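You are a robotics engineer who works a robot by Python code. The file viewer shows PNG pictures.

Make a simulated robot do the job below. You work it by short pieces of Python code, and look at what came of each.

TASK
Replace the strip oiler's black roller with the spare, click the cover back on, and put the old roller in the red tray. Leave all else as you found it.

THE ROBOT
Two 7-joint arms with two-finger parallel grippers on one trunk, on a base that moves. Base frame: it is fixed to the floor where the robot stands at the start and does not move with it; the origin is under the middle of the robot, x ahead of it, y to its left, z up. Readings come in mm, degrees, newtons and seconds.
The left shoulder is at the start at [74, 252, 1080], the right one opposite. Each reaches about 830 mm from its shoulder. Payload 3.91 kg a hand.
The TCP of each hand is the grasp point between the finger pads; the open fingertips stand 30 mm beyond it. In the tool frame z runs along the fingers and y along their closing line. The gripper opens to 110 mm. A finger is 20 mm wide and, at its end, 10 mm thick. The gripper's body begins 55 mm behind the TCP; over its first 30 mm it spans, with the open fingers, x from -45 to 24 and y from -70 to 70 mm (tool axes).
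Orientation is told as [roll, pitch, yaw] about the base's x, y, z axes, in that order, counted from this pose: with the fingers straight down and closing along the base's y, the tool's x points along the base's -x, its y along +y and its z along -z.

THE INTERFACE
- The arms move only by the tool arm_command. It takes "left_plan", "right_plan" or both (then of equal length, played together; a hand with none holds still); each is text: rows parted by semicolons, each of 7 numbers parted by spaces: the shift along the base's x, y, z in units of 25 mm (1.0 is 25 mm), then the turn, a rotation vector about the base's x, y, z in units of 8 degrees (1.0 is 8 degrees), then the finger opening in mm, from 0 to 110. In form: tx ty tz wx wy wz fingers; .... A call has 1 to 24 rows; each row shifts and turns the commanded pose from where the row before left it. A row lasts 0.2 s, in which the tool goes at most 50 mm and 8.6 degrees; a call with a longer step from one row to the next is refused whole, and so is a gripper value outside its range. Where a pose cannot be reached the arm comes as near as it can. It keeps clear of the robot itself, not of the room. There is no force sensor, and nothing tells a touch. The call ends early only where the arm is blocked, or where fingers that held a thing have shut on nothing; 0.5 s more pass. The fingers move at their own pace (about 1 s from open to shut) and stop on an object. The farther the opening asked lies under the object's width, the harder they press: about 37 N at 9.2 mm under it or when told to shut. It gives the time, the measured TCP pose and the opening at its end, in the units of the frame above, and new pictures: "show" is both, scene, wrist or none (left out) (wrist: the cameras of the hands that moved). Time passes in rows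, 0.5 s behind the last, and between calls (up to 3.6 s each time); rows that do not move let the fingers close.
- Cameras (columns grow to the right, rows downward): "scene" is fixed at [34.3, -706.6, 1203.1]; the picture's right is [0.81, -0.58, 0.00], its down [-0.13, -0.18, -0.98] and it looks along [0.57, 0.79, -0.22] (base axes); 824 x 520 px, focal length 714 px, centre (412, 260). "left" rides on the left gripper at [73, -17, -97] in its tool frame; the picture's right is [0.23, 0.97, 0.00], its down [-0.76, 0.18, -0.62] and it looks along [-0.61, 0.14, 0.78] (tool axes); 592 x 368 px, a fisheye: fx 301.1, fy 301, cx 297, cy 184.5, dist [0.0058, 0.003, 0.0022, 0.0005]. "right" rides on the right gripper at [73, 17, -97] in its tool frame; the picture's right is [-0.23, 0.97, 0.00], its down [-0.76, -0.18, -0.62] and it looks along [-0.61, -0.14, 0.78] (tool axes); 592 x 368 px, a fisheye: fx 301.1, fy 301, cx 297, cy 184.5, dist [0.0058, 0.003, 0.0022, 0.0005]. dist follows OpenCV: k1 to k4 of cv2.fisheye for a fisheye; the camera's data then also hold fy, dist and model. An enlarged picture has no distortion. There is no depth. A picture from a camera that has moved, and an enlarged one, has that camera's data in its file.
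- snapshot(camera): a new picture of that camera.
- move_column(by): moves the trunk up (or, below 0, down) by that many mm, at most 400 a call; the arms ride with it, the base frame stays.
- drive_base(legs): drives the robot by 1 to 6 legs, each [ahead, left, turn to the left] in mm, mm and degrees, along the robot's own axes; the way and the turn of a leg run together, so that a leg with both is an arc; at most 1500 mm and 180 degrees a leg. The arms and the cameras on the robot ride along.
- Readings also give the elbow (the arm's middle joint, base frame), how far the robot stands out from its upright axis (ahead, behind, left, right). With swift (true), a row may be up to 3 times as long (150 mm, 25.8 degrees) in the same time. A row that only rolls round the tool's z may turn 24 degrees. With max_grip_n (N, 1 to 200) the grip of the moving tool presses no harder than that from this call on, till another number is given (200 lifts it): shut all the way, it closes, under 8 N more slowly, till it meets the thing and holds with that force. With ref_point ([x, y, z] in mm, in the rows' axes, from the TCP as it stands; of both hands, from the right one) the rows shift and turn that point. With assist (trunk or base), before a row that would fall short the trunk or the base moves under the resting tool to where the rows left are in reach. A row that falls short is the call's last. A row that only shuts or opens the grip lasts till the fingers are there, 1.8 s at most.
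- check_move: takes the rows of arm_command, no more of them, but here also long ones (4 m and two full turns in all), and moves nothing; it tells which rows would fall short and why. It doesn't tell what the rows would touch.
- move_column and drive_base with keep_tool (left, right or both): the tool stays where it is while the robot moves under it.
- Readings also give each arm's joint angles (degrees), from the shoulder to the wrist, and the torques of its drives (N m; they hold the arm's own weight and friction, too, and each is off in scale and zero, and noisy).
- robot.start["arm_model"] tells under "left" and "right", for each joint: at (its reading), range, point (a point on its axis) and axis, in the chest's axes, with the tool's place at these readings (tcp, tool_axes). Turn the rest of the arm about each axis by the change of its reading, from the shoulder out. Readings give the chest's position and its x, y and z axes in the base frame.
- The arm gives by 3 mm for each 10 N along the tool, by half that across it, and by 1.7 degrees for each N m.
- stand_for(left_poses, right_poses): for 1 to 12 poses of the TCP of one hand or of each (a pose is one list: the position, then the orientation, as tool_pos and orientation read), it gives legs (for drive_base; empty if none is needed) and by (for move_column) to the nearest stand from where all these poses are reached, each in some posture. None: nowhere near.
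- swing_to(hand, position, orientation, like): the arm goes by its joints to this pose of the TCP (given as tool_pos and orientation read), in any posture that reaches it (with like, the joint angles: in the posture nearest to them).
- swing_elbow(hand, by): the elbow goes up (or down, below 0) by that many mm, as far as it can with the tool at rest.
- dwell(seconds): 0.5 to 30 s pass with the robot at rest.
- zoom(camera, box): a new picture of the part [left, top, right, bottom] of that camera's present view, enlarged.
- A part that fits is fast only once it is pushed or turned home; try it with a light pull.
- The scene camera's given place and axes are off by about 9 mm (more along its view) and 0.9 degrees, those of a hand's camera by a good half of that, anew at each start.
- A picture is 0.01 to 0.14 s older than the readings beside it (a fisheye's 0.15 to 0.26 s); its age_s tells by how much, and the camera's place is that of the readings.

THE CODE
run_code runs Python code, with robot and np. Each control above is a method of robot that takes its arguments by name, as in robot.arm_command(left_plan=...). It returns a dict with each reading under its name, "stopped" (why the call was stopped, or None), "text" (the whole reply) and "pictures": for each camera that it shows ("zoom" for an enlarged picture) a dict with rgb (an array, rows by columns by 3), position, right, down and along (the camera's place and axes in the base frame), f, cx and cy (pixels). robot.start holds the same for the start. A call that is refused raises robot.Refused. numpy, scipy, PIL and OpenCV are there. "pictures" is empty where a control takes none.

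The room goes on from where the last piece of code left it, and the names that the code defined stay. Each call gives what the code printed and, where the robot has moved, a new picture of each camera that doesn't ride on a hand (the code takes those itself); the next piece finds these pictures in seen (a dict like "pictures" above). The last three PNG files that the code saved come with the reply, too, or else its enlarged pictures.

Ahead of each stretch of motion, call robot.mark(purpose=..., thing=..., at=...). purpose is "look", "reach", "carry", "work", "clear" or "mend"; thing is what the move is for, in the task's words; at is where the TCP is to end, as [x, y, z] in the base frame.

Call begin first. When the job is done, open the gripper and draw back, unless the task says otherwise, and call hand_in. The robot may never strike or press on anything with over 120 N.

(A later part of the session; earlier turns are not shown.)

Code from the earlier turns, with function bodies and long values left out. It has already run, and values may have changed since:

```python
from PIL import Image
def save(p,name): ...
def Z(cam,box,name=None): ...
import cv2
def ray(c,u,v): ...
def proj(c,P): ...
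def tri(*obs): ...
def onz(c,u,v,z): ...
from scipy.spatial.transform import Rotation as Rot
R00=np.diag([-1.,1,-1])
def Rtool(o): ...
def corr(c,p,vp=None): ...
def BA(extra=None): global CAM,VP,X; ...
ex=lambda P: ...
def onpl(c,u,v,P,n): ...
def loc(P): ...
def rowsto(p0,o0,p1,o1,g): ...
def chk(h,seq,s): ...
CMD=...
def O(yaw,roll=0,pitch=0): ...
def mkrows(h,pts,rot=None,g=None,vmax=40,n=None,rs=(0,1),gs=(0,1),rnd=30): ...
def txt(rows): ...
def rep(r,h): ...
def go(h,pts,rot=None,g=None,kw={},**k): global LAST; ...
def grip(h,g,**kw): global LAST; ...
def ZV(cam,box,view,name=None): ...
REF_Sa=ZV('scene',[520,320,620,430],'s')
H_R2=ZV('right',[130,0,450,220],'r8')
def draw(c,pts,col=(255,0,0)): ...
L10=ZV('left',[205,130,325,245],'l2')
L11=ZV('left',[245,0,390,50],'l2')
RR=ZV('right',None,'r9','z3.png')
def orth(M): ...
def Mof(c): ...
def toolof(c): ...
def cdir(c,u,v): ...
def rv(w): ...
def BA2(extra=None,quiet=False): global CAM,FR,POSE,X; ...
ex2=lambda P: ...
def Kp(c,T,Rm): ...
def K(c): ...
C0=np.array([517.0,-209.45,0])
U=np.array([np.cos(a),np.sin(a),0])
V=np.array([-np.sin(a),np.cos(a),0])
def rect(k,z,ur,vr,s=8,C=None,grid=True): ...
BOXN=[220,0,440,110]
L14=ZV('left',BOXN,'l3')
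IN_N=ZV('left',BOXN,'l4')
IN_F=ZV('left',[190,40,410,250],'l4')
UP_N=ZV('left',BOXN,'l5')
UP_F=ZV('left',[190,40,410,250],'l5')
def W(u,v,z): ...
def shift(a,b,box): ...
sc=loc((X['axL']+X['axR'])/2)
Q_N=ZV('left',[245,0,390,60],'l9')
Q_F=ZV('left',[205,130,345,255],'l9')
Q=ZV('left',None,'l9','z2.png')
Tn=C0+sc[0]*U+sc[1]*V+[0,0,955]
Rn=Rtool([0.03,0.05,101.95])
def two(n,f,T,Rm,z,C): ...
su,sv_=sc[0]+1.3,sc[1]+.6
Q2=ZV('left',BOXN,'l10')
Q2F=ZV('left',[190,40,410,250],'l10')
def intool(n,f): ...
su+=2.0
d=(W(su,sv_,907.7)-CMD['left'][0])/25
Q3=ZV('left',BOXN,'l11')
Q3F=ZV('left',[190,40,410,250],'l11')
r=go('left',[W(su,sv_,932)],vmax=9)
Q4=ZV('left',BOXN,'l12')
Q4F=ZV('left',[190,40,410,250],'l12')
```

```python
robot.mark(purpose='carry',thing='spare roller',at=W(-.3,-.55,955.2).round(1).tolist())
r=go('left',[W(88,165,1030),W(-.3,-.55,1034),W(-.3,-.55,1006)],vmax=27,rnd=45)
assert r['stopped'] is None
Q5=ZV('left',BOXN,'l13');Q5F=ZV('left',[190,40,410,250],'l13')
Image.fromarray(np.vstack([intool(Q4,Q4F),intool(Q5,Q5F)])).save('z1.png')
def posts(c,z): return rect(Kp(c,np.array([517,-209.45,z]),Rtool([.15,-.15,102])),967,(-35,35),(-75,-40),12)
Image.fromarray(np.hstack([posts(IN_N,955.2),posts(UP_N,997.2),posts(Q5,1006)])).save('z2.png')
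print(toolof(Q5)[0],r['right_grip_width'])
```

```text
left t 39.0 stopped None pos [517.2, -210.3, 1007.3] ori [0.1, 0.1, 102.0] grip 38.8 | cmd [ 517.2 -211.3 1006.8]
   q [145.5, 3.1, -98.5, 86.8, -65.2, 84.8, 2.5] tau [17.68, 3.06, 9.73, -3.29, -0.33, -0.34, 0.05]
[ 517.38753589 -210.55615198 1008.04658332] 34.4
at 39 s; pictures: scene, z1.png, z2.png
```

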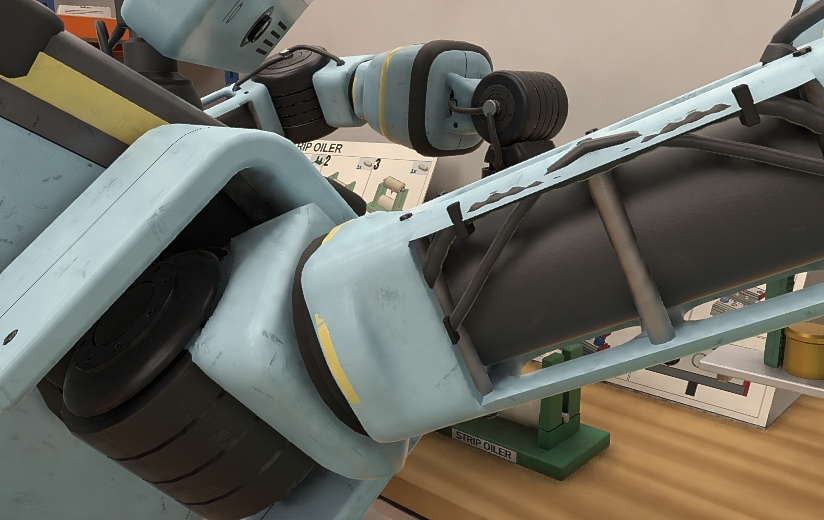

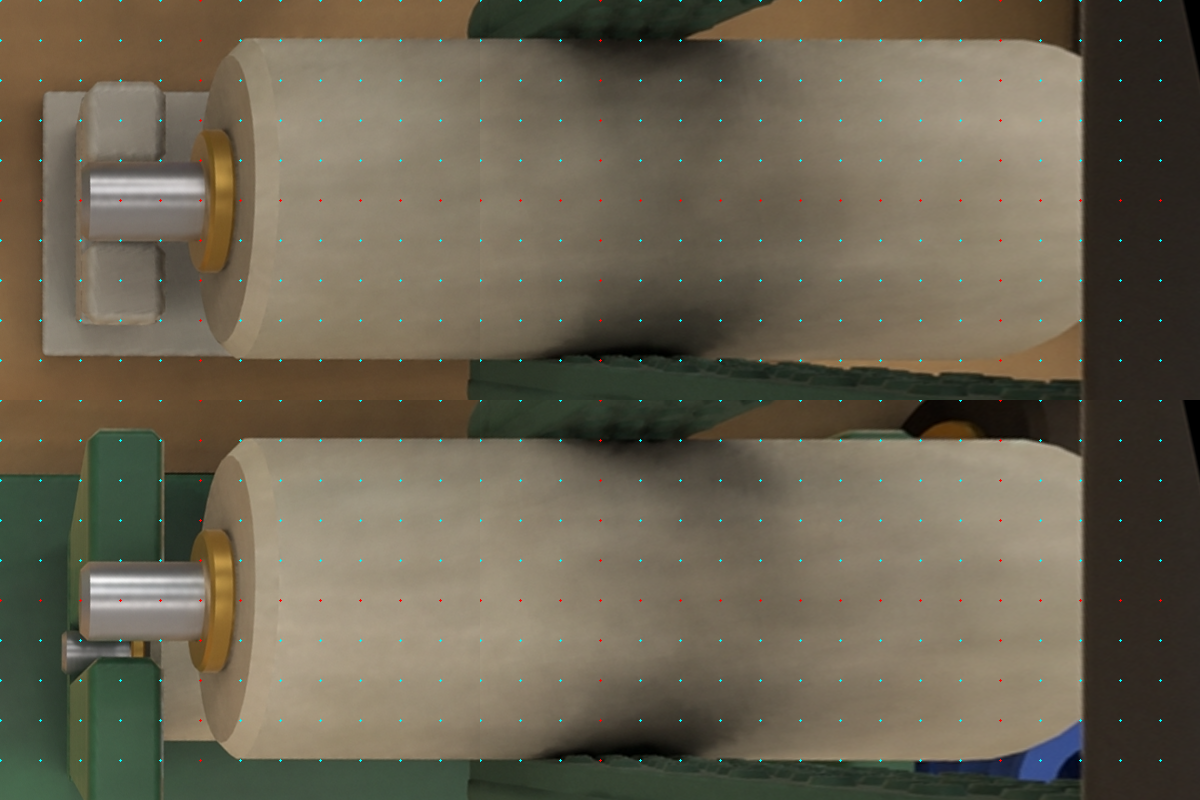

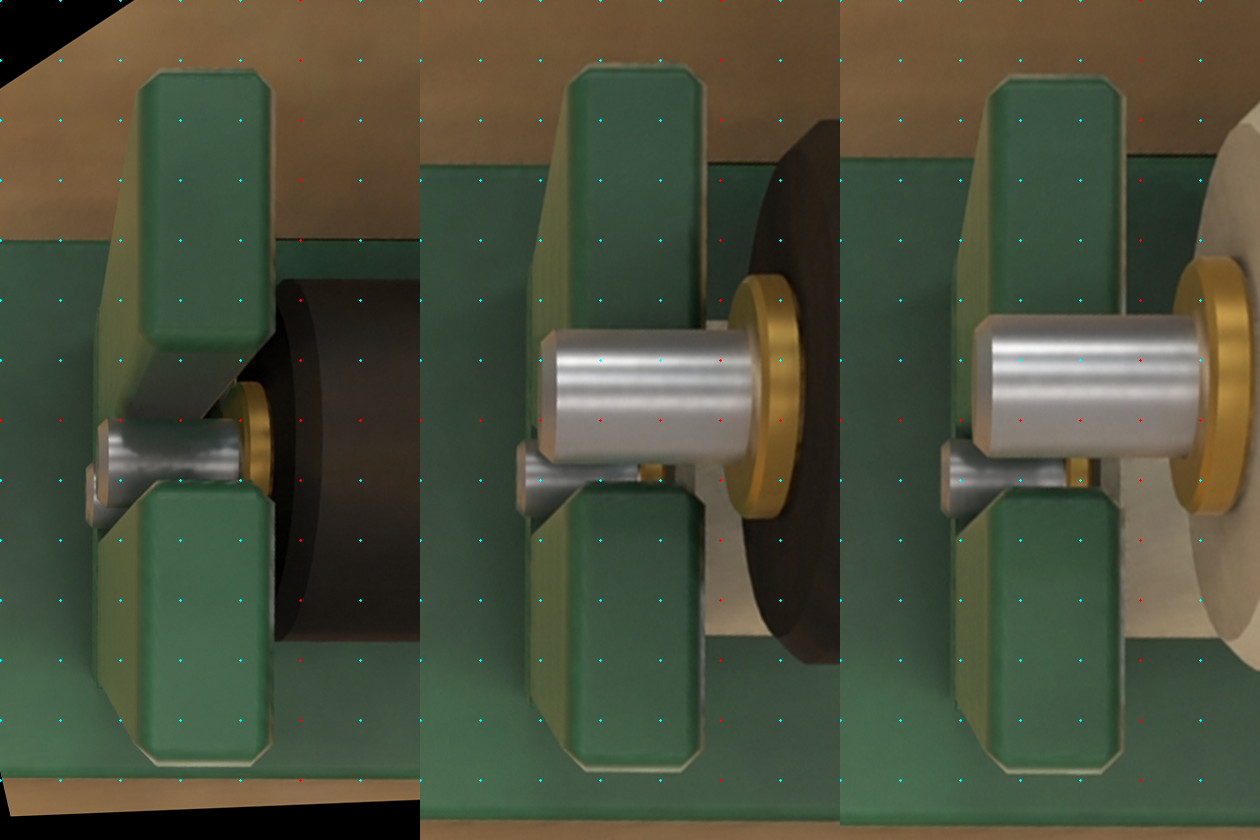

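```python
r=go('left',[W(-.1,-.3,978)],vmax=5)
Q6=ZV('left',BOXN,'l14');Q6F=ZV('left',[190,40,410,250],'l14')
Image.fromarray(np.vstack([intool(Q5,Q5F),intool(Q6,Q6F)])).save('z1.png')
Image.fromarray(np.hstack([posts(IN_N,955.2),posts(Q6,978)])).save('z2.png')
ZV('right',[490,10,592,140],None,'z3.png');print(toolof(Q6)[0])
```

```text
left t 40.8 stopped None pos [517.8, -210.1, 977.1] ori [0.1, 0.0, 102.0] grip 38.8 | cmd [ 517.4 -211.   978.8]
   q [143.1, 3.2, -100.2, 88.5, -67.6, 82.2, 3.6] tau [18.45, 1.89, 9.63, -3.43, -0.39, -0.24, 0.04]
[ 518.57392344 -208.2065608   978.38569571]
at 41 s; pictures: scene, z1.png, z2.png, z3.png
```

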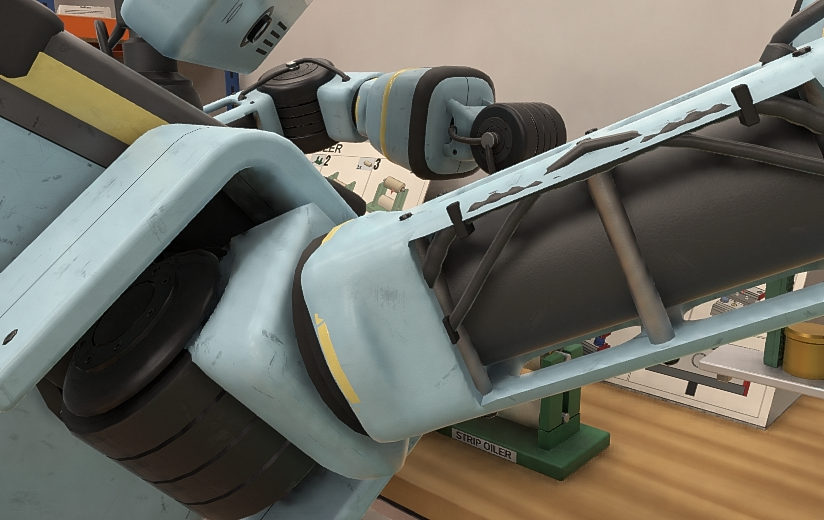

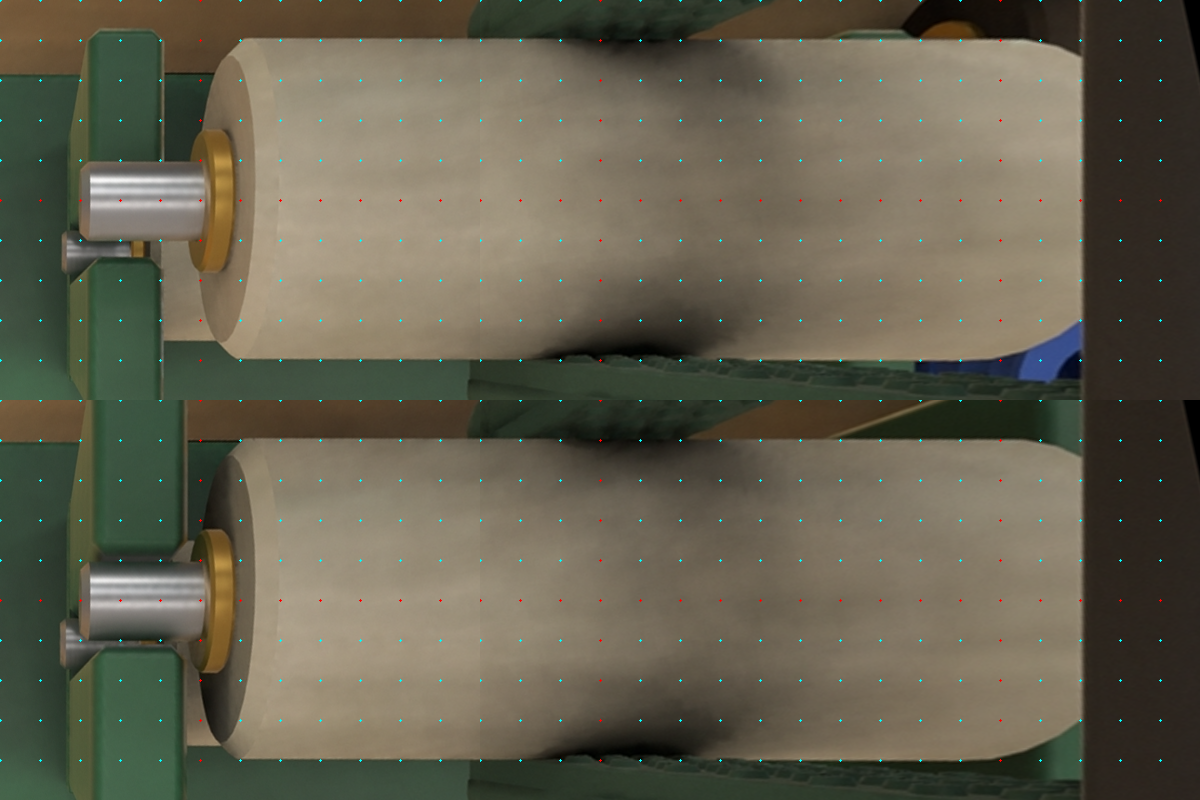

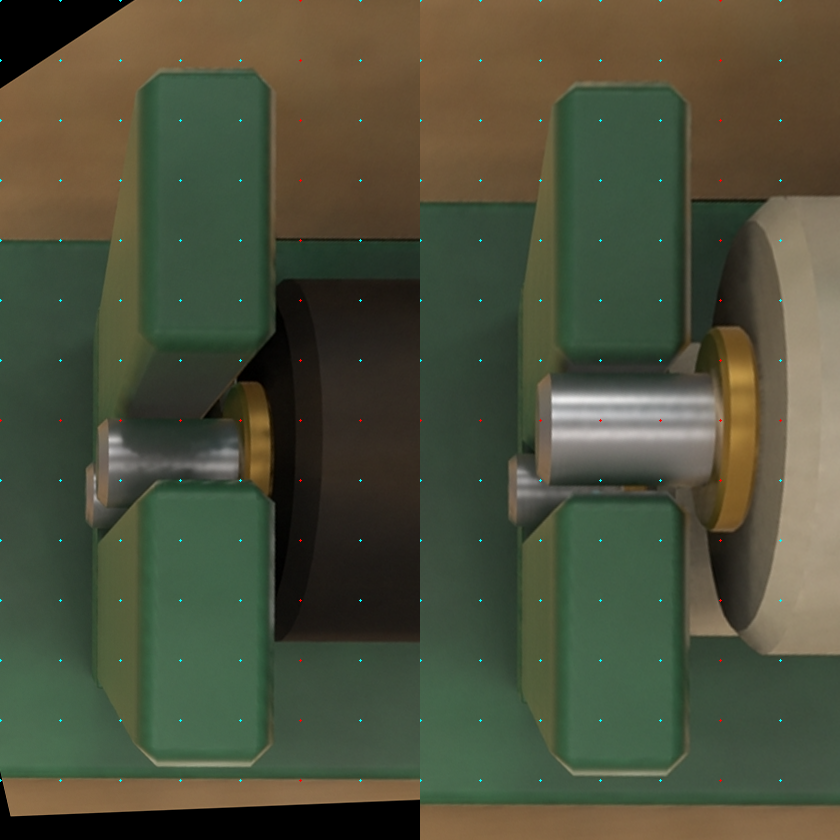

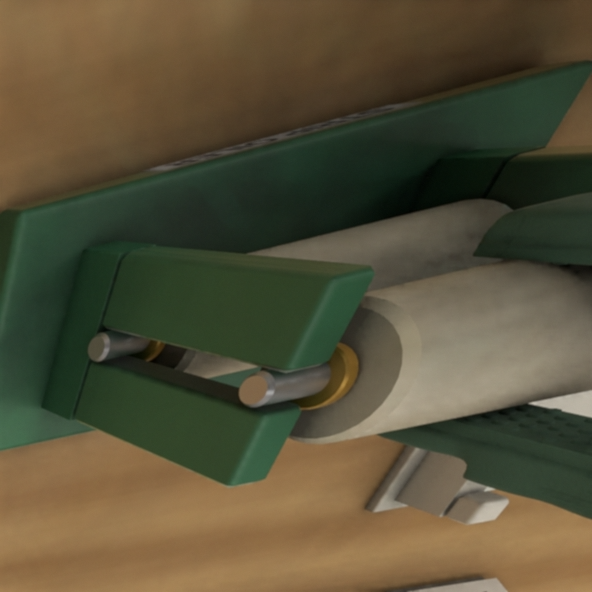

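```python
r=go('left',[W(.2,-.8,954)],vmax=5)
Q7=ZV('left',BOXN,'l15');Q7F=ZV('left',[190,40,410,250],'l15')
Image.fromarray(np.vstack([intool(IN_N,IN_F),intool(Q7,Q7F)])).save('z1.png')
Image.fromarray(np.hstack([posts(IN_N,955.2),posts(Q7,955.2)])).save('z2.png')
RR2=ZV('right',None,None)
Image.fromarray(np.hstack([x['rgb'][0:130,465:592] for x in(RR,RR2)])).resize((1270,650),Image.BICUBIC).save('z3.png');print(toolof(Q7)[0])
```

```text
left t 42.6 stopped None pos [516.7, -211.6, 957.7] ori [0.1, 0.1, 102.0] grip 38.8 | cmd [ 517.8 -211.4  954.8]
   q [141.3, 3.0, -101.6, 89.3, -69.5, 80.3, 4.4] tau [17.19, 1.79, 9.93, -2.27, -0.33, -0.35, 0.07]
[ 518.18909915 -209.36954084  956.87373862]
at 43 s; pictures: scene, z1.png, z2.png, z3.png
```

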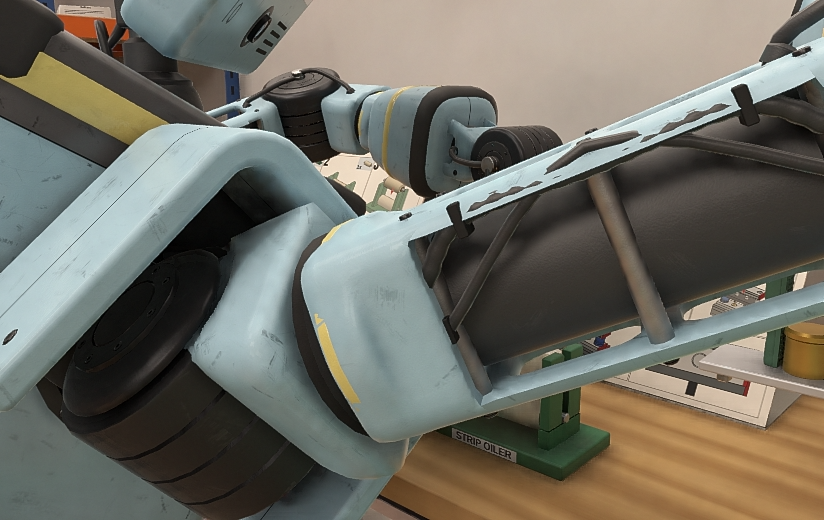

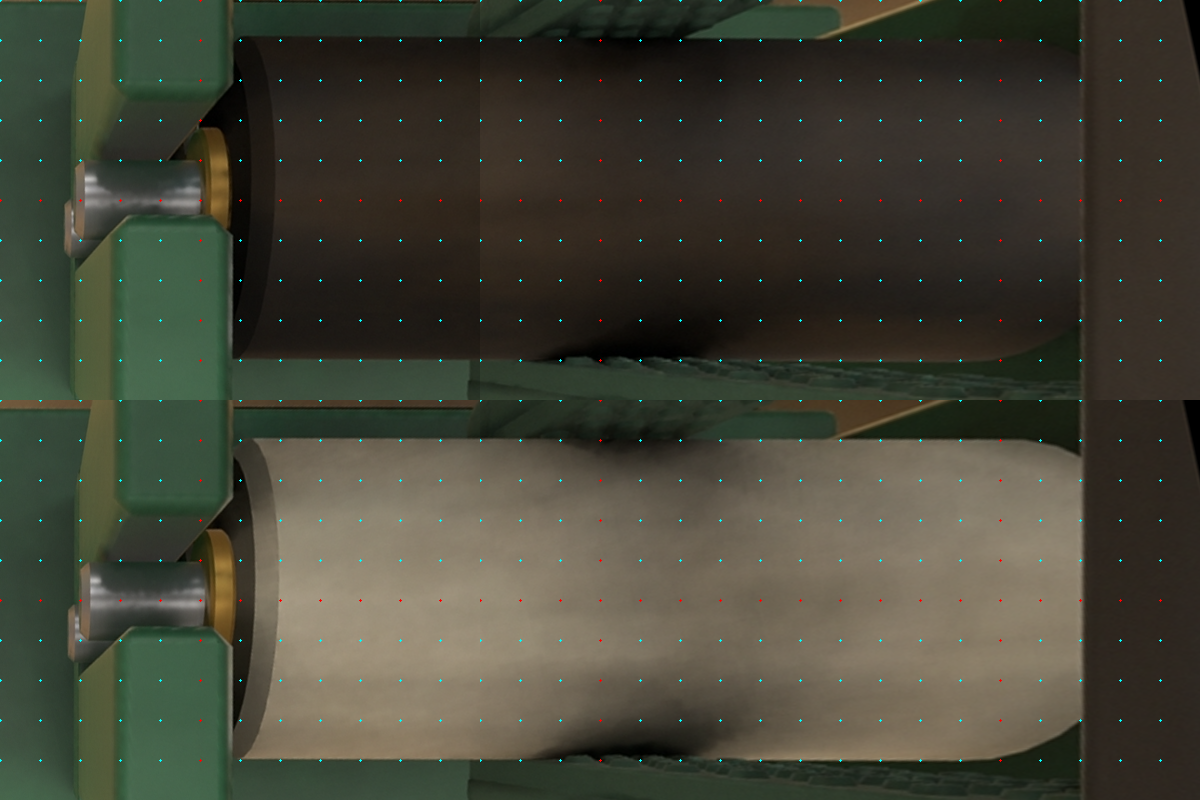

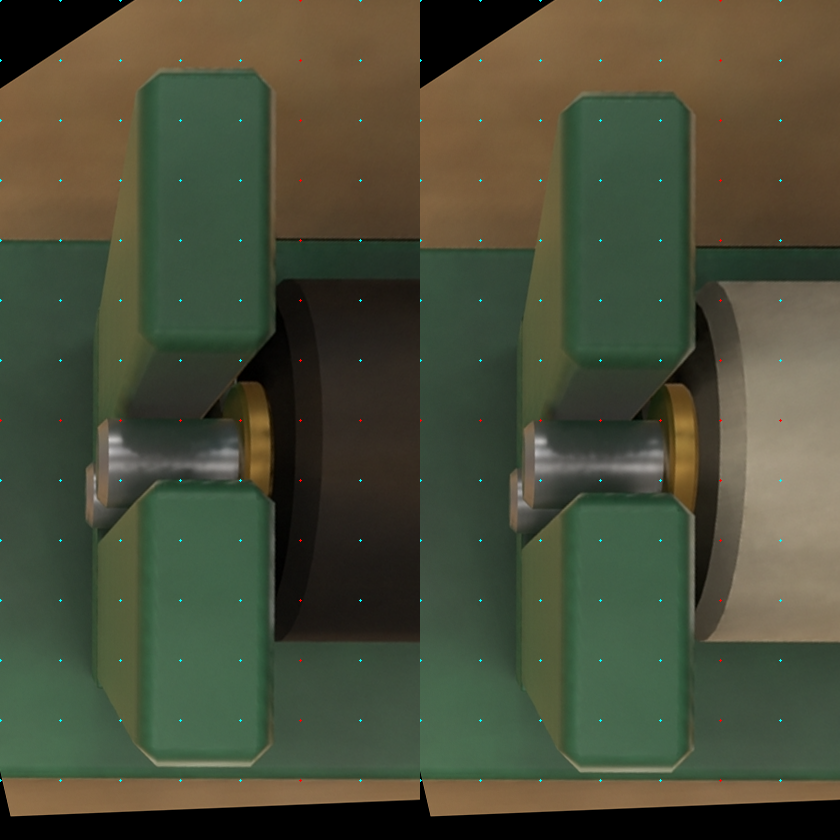

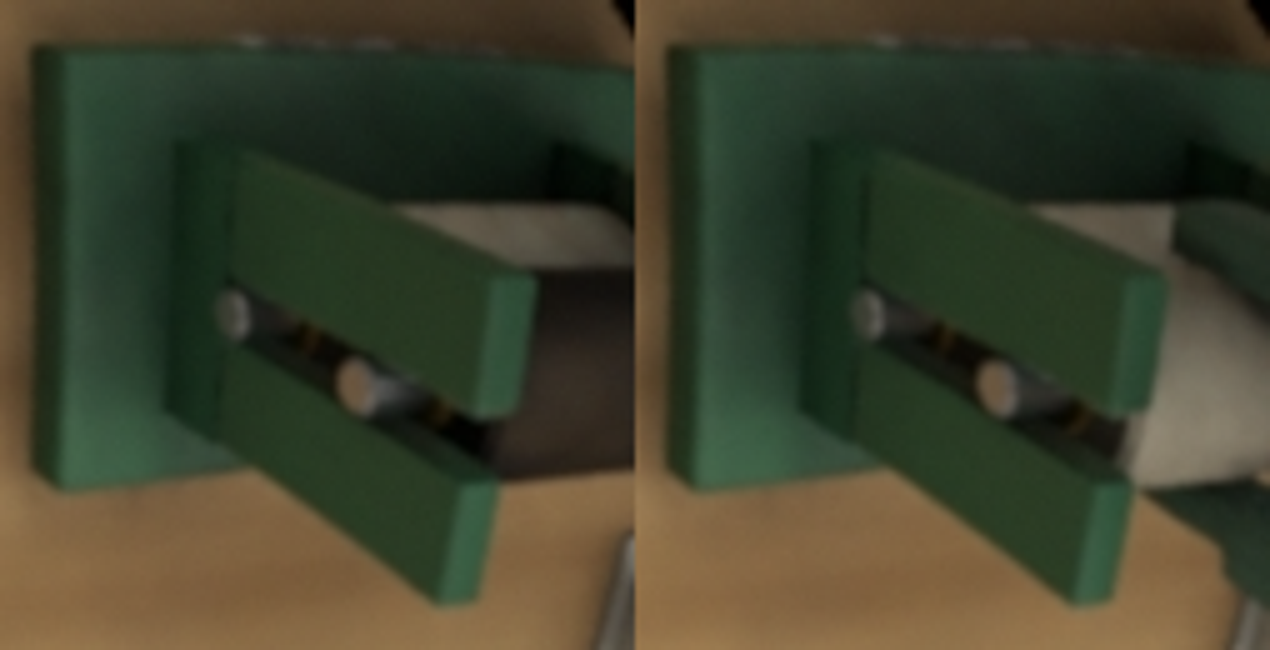

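```python
def edge(prof,a,b):
    g=np.abs(np.gradient(cv2.GaussianBlur(prof.astype('f4')[:,None],(1,0),sigmaX=.1,sigmaY=1.5)[:,0]));i=a+np.argmax(g[a:b]);l,c,r_=g[i-1:i+2];return i+(l-r_)/(2*(l-2*c+r_))
def pw(c):
    im=posts(c,955.2).astype('f4');p=(im[:,175:245,0]-im[:,175:245,1]).mean(1);a,b=edge(p,50,120),edge(p,740,800)
    return round(a,1),round(b,1),round(b-a,1)
def rw(n,f):
    im=intool(n,f).astype('f4');out=[]
    for x0,x1 in((280,440),(850,980)):
        p=im[:,x0:x1,1].mean(1);a,b=edge(p,25,60),edge(p,340,380);out.append(round(b-a,1))
    return out
for c in(L14,IN_N,Q7): print(pw(c))
print(rw(IN_N,IN_F),rw(UP_N,UP_F),rw(Q6,Q6F),rw(Q7,Q7F))
N2=ZV('scene',[520,320,620,430],'s')
Image.fromarray(np.hstack([x['rgb'][:,150:620] for x in(REF_Sa,N2)])).save('z1.png')
RZ=ZV('right',[495,40,575,120],None,'z2.png')
Image.fromarray(np.hstack([IN_N['rgb'][130:400,150:400],Q7['rgb'][130:400,150:400]])).resize((1250,675),Image.BICUBIC).save('z3.png')
```

```text
(np.float64(78.0), np.float64(781.2), np.float64(703.2))
(np.float64(68.7), np.float64(780.6), np.float64(711.9))
(np.float64(91.8), np.float64(780.8), np.float64(689.0))
[np.float64(322.8), np.float64(320.1)] [np.float64(322.9), np.float64(318.4)] [np.float64(320.8), np.float64(321.6)] [np.float64(320.9), np.float64(321.6)]
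at 43 s; pictures: z1.png, z2.png, z3.png
```

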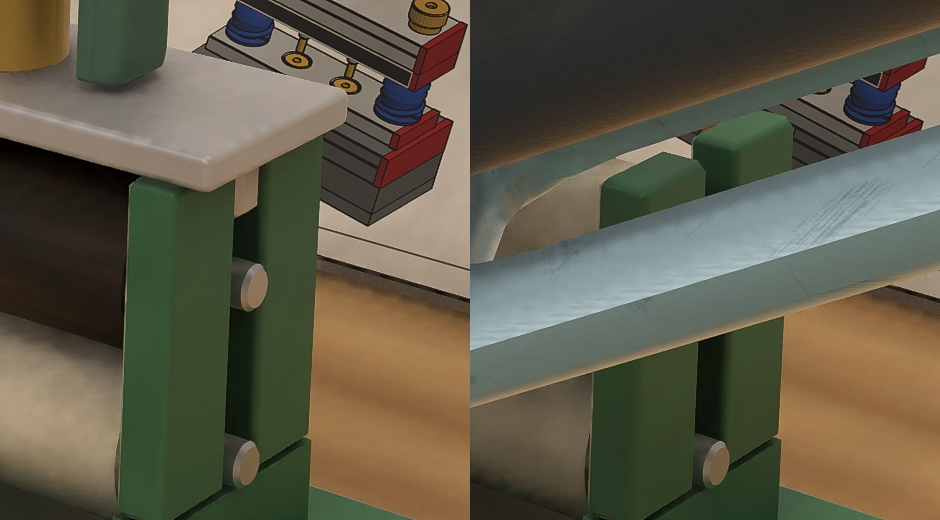

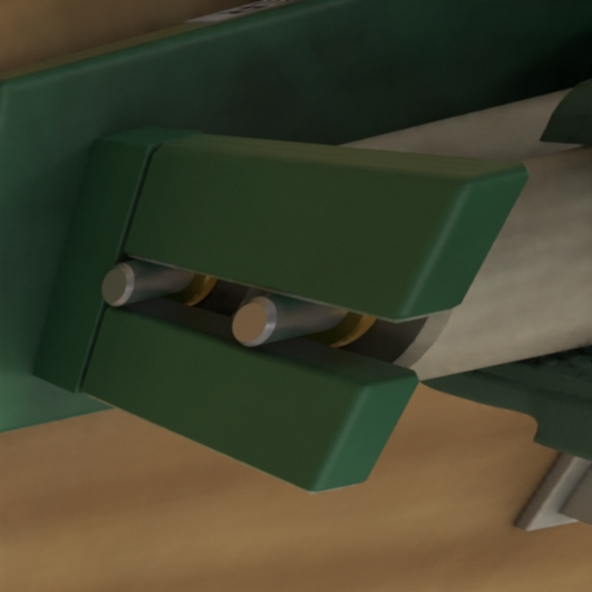

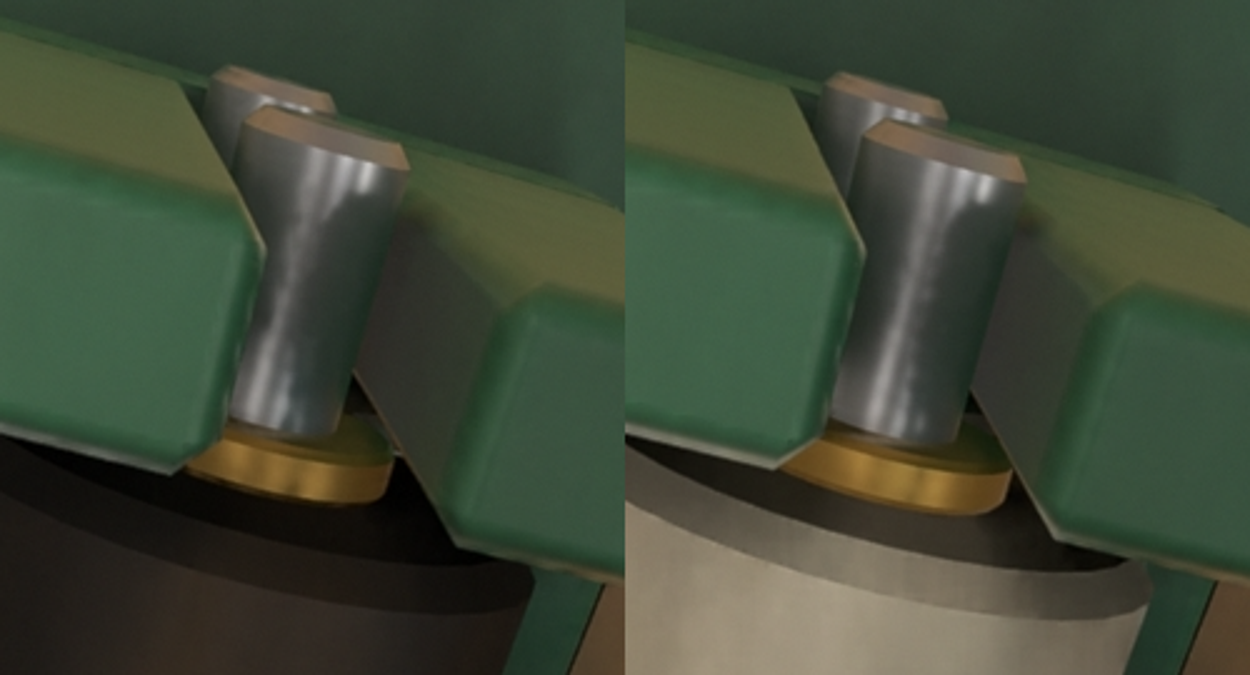

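```python
robot.mark(purpose='work',thing='spare roller',at=W(.5,-1,951).round(1).tolist())
r=go('left',[W(.5,-1,951)],n=3)
Q8=ZV('left',BOXN,'l16');Q8F=ZV('left',[190,40,410,250],'l16')
print(pw(Q8),rw(Q8,Q8F),toolof(Q8)[0])
Image.fromarray(np.hstack([posts(IN_N,955.2),posts(Q7,955.2),posts(Q8,955.2)])).save('z1.png')
RZ2=ZV('right',[495,40,575,120],None)
print('axle',shift(RZ,RZ2,(228,292,284,350)),'post',shift(RZ,RZ2,(290,440,390,500)),'lower',shift(RZ,RZ2,(95,255,145,310)))
Image.fromarray(np.hstack([RZ['rgb'],RZ2['rgb']])).save('z2.png')
```

```text
left t 43.3 stopped None pos [516.8, -211.6, 957.7] ori [0.0, 0.1, 102.0] grip 38.8 | cmd [ 518.1 -211.6  951.8]
   q [141.2, 3.0, -101.6, 89.3, -69.6, 80.3, 4.4] tau [14.09, 1.57, 6.12, -2.21, -0.42, -0.04, -0.08]
(np.float64(85.1), np.float64(781.4), np.float64(696.2)) [np.float64(320.9), np.float64(321.7)] [ 518.30628793 -209.37486     956.7316787 ]
axle (-7.54, 0.22, 0.99) post (-3.08, 1.5, 1.0) lower (-1.98, 1.42, 0.99)
at 43 s; pictures: scene, z1.png, z2.png
```

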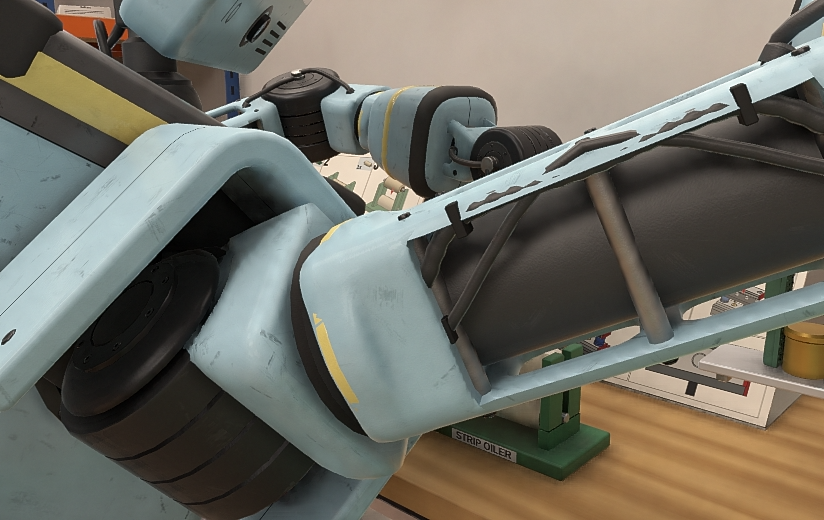

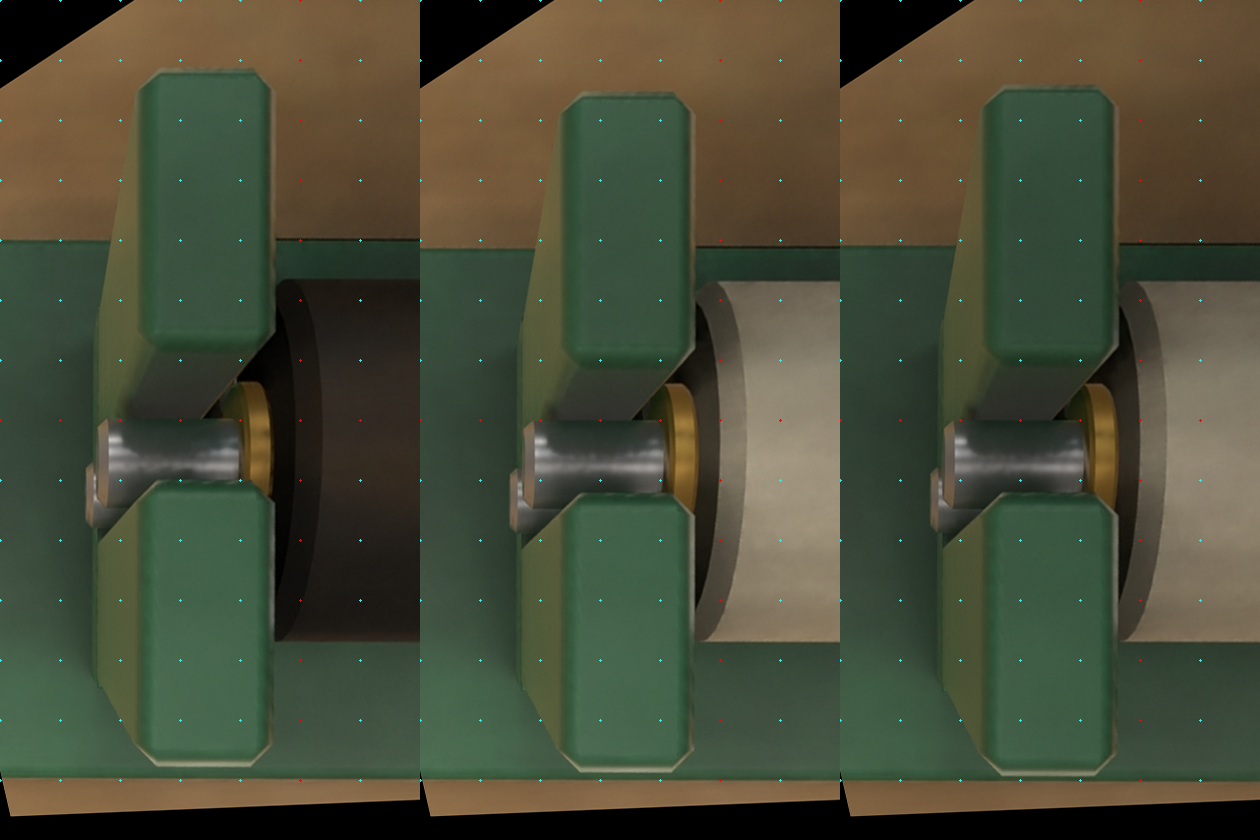

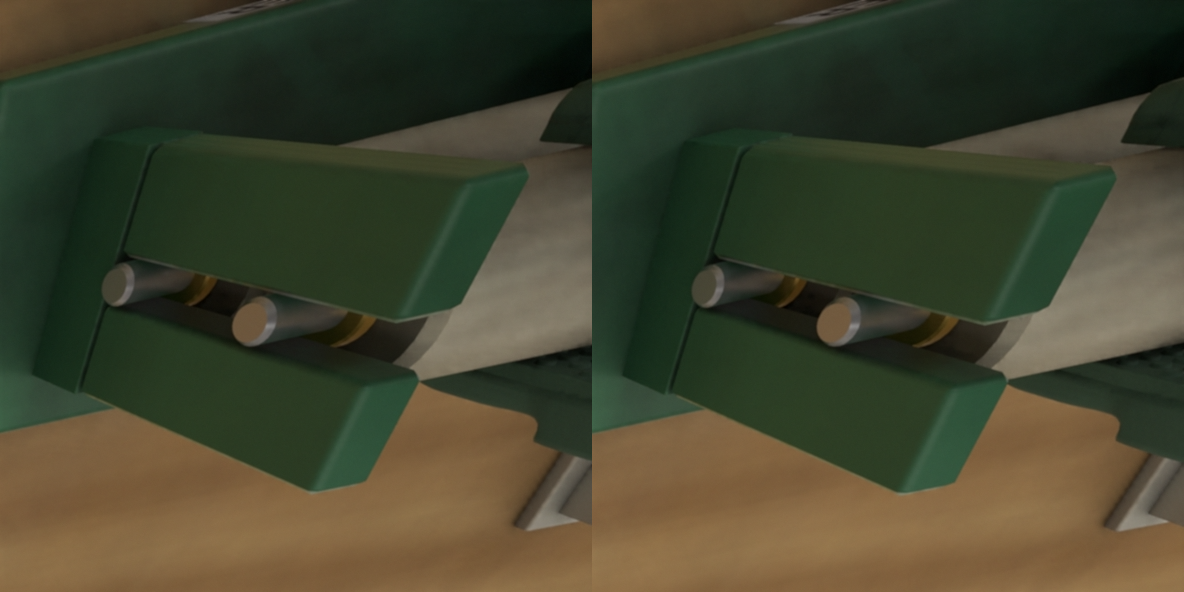

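```python
robot.mark(purpose='clear',thing='spare roller',at=W(0,0,1025).round(1).tolist())
d=(W(.5,-1,954)-CMD['left'][0])/25
r=robot.arm_command(left_plan=txt([[*d,0,0,0,56],[0,0,0,0,0,0,56]]));CMD['left'][0]=W(.5,-1,954);CMD['left'][2]=56;LAST=r;rep(r,'left')
assert r['left_grip_width']>48
r=go('left',[W(0,0,1012)],vmax=20)
RZ3=ZV('right',[495,40,575,120],None)
print('axle',shift(RZ,RZ3,(228,292,284,350)),'post',shift(RZ,RZ3,(290,440,390,500)),'lower',shift(RZ,RZ3,(95,255,145,310)))
M10=ZV('left',[205,130,325,245],'l17');M11=ZV('left',[245,0,390,50],'l17')
Image.fromarray(np.vstack([np.hstack([L10['rgb'],L11['rgb']]),np.hstack([M10['rgb'],M11['rgb']])])).save('z1.png')
RR3=ZV('right',None,None)
Image.fromarray(np.hstack([x['rgb'][0:130,465:592] for x in(RR,RR3)])).resize((1270,650),Image.BICUBIC).save('z3.png')
```

```text
left t 44.1 stopped None pos [517.7, -209.5, 955.6] ori [0.1, 0.1, 102.0] grip 56.5 | cmd [ 518.1 -211.6  954.8]
   q [141.1, 2.9, -101.6, 89.2, -69.6, 80.3, 4.3] tau [17.71, 2.39, 9.89, -3.04, -0.25, -0.11, -0.12]
left t 45.6 stopped None pos [518.9, -209.5, 1013.3] ori [0.1, 0.1, 102.0] grip 56.5 | cmd [ 517.4 -210.7 1012.8]
   q [145.2, 3.4, -97.3, 86.5, -65.6, 86.0, 2.5] tau [17.95, 2.56, 9.29, -2.89, -0.27, -0.16, 0.01]
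axle (-5.36, -0.12, 0.98) post (-0.67, 0.59, 0.99) lower (-0.17, 0.4, 0.99)
at 46 s; pictures: scene, z1.png, z3.png
```

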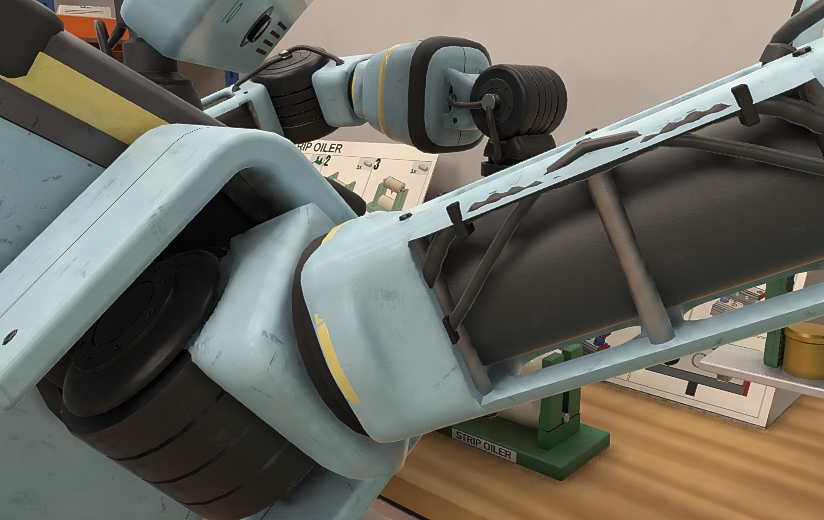

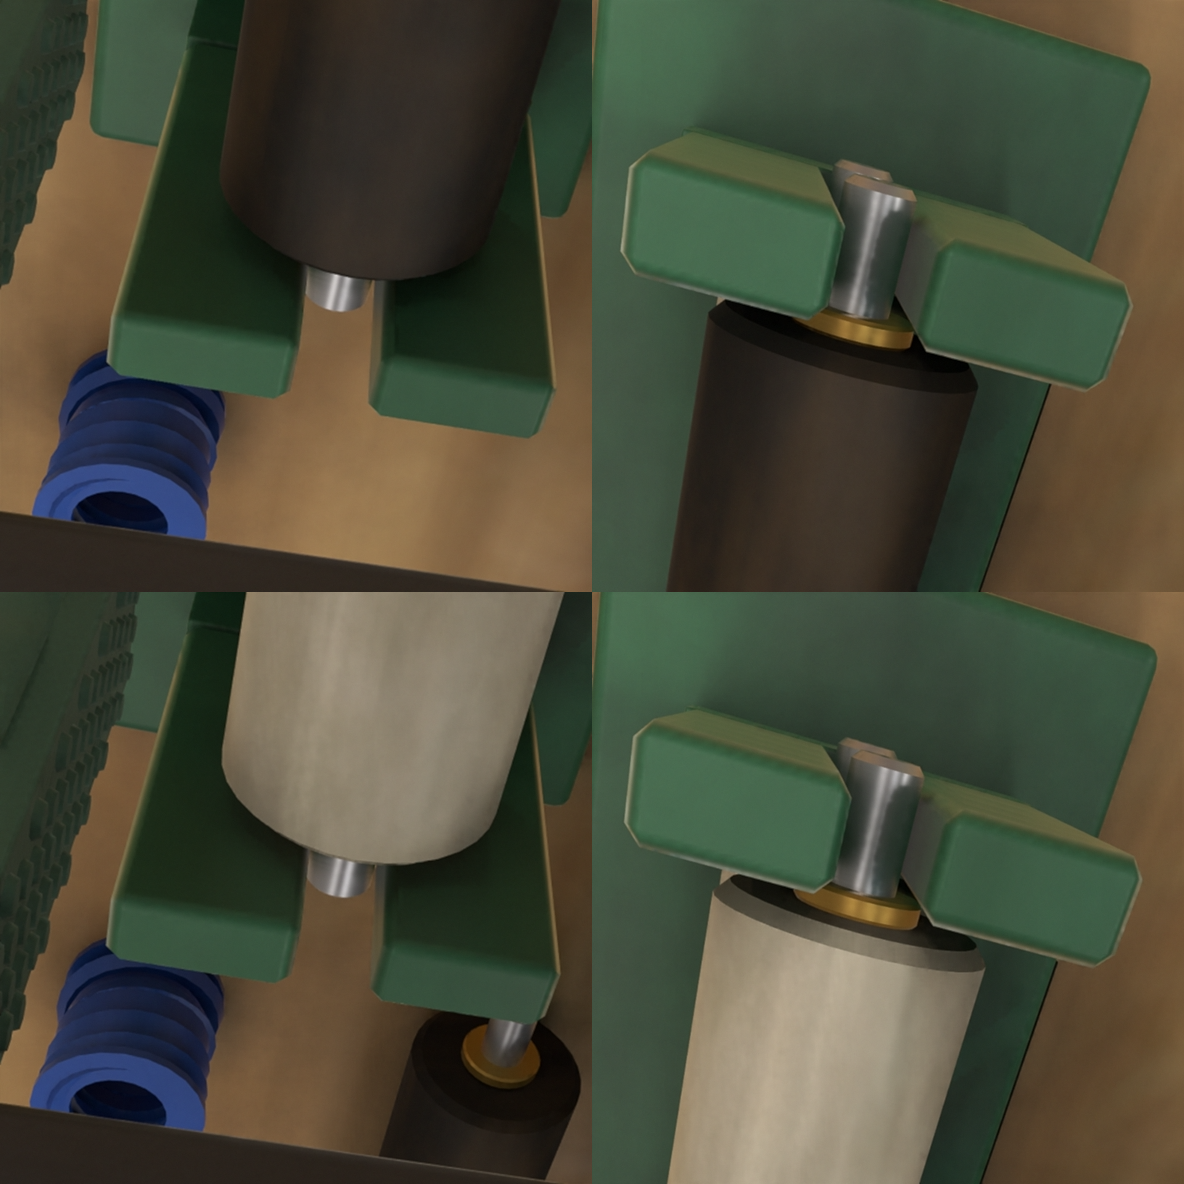

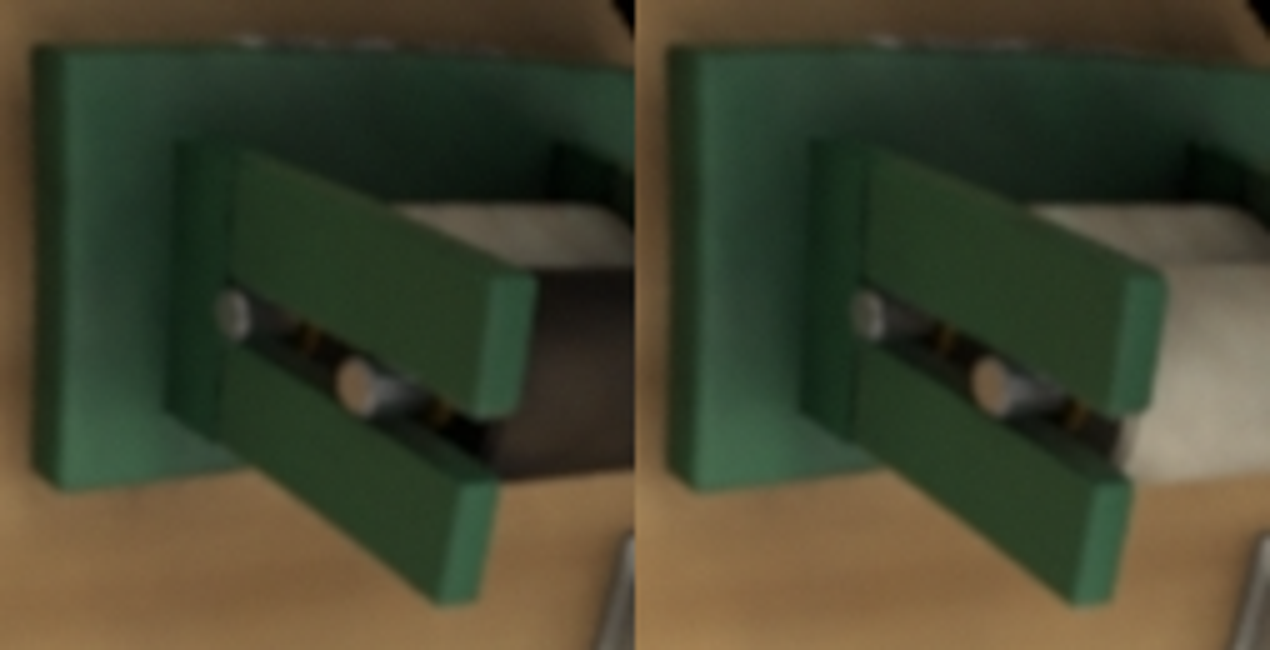

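```python
for dx,dy in((0,0),(-60,155),(-90,150),(-60,120)):
    print('shift',dx,dy)
    s_=lambda L:[(x-dx,y-dy,z,w) for x,y,z,w in L]
    chk('right',s_([(517,-210,1034,12),(517,-210,1000,12),(517,-210,1060,12),(470,-330,1110,12)]),LAST)
    chk('left',s_([(426,-20,960,102),(426,-20,897,102),(426,-10,1080,102),(337,326,1080,102),(337,326,900,102),(337,326,1010,102)]),LAST)
```

```text
shift 0 0
right hand would fall short: row 1, 2, 3, 4 (row 1: the arm would meet the other arm; short by 74.0 mm and 0.0 degrees; another posture of the arm reaches the last pose; with assist the robot looks for a place from which the rows are in reach)
left hand would fall short: row 4, 5 (row 4: joint 1, 6 at its end (1 is at the shoulder); short by 109.0 mm and 0.0 degrees; another posture of the arm reaches the last pose; with assist the robot looks for a place from which the rows are in reach)
shift -60 155
every row is in reach
every row is in reach
shift -90 150
every row is in reach
every row is in reach
shift -60 120
every row is in reach
every row is in reach
at 46 s; pictures: scene
```

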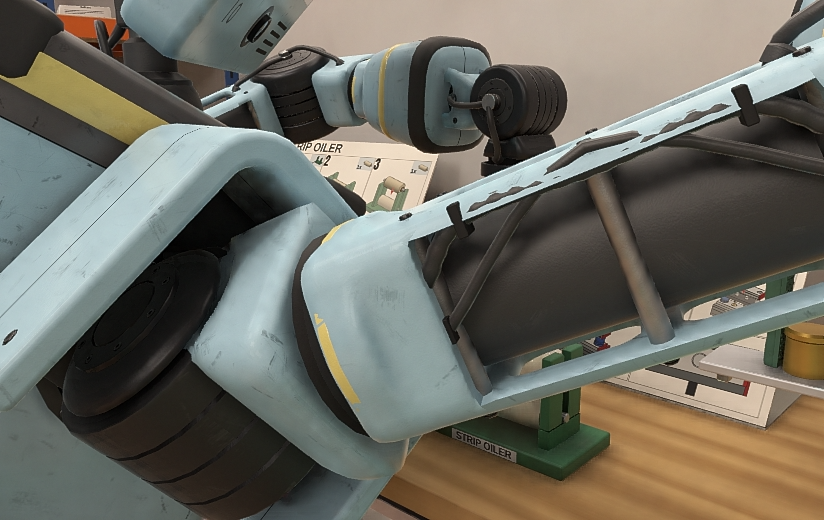

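```python
robot.mark(purpose='clear',thing='spare roller',at=W(-4,37,1036).round(1).tolist())
r=go('left',[W(-4,37,1036)],vmax=20)
before=dict(r)
robot.mark(purpose='carry',thing='cover',at=[517,-210,1008])
r=robot.drive_base(legs=[[-80,155,0]]);LAST=r;print(r['text'])
for k in('left_tool_pos','right_tool_pos','chest position','robot x, y, heading'): print(k,np.array(r[k])-before[k])
B_R=ZV('right',[130,0,450,220],'r10');B_L=ZV('left',None,'l18','z2.png')
print(toolof(B_R)[0],toolof(B_L)[0],shift(H_R2,B_R,(265,380,385,485)))
Image.fromarray(np.hstack([H_R2['rgb'],B_R['rgb']])).save('z1.png')
```

```text
left t 46.9 stopped None pos [505.4, -174.1, 1039.3] ori [0.0, 0.1, 102.0] grip 56.5 | cmd [ 505.8 -175.3 1036.8]
   q [148.2, 9.6, -96.3, 93.0, -63.4, 87.3, 3.1] tau [17.63, 0.77, 9.19, -3.34, -0.17, -0.12, -0.07]
time_s: 49.0
left_tool_pos: [424.8, -20.6, 1037.4]
left_orientation: [0.1, 0.0, 101.9]
left_grip_width: 56.5
left_joint angles: [148.1, 9.6, -96.3, 92.9, -63.4, 87.3, 3.1]
left_joint torques: [17.14, 1.67, 9.23, -3.77, -0.18, -0.1, -0.12]
left_elbow: [351.9, 279.3, 1228.9]
right_tool_pos: [482.1, -324.1, 1036.0]
right_orientation: [0.2, 0.3, 12.1]
right_grip_width: 34.4
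right_joint angles: [-17.5, 127.0, 59.0, 99.8, -66.0, 90.1, -151.8]
right_joint torques: [13.97, 6.24, 7.72, -3.52, 0.17, 0.07, -0.11]
right_elbow: [226.8, -500.1, 1213.8]
trunk travel left (down, up): [-344.0, 170.0]
robot x, y, heading: [-22.5, 4.0, -0.1]
stands out: [556.0, 307.0, 335.0, 582.0]
chest position: [36.0, 1.9, 1090.8]
chest axes: [[0.8559, 0.0014, -0.5171], [-0.001, 1.0, 0.0009], [0.5171, -0.0003, 0.8559]]
left_tool_pos [-80.6 153.5  -1.9]
right_tool_pos [-81.4 152.7  -0.4]
chest position [-81.6 155.   -0.4]
robot x, y, heading [-85.2 159.1  -0.2]
[ 482.33079405 -323.75302153 1035.90653598] [ 424.06615159  -20.56917711 1037.81612337] (0.05, -0.08, 0.93)
at 49 s; pictures: scene, z2.png, z1.png
```

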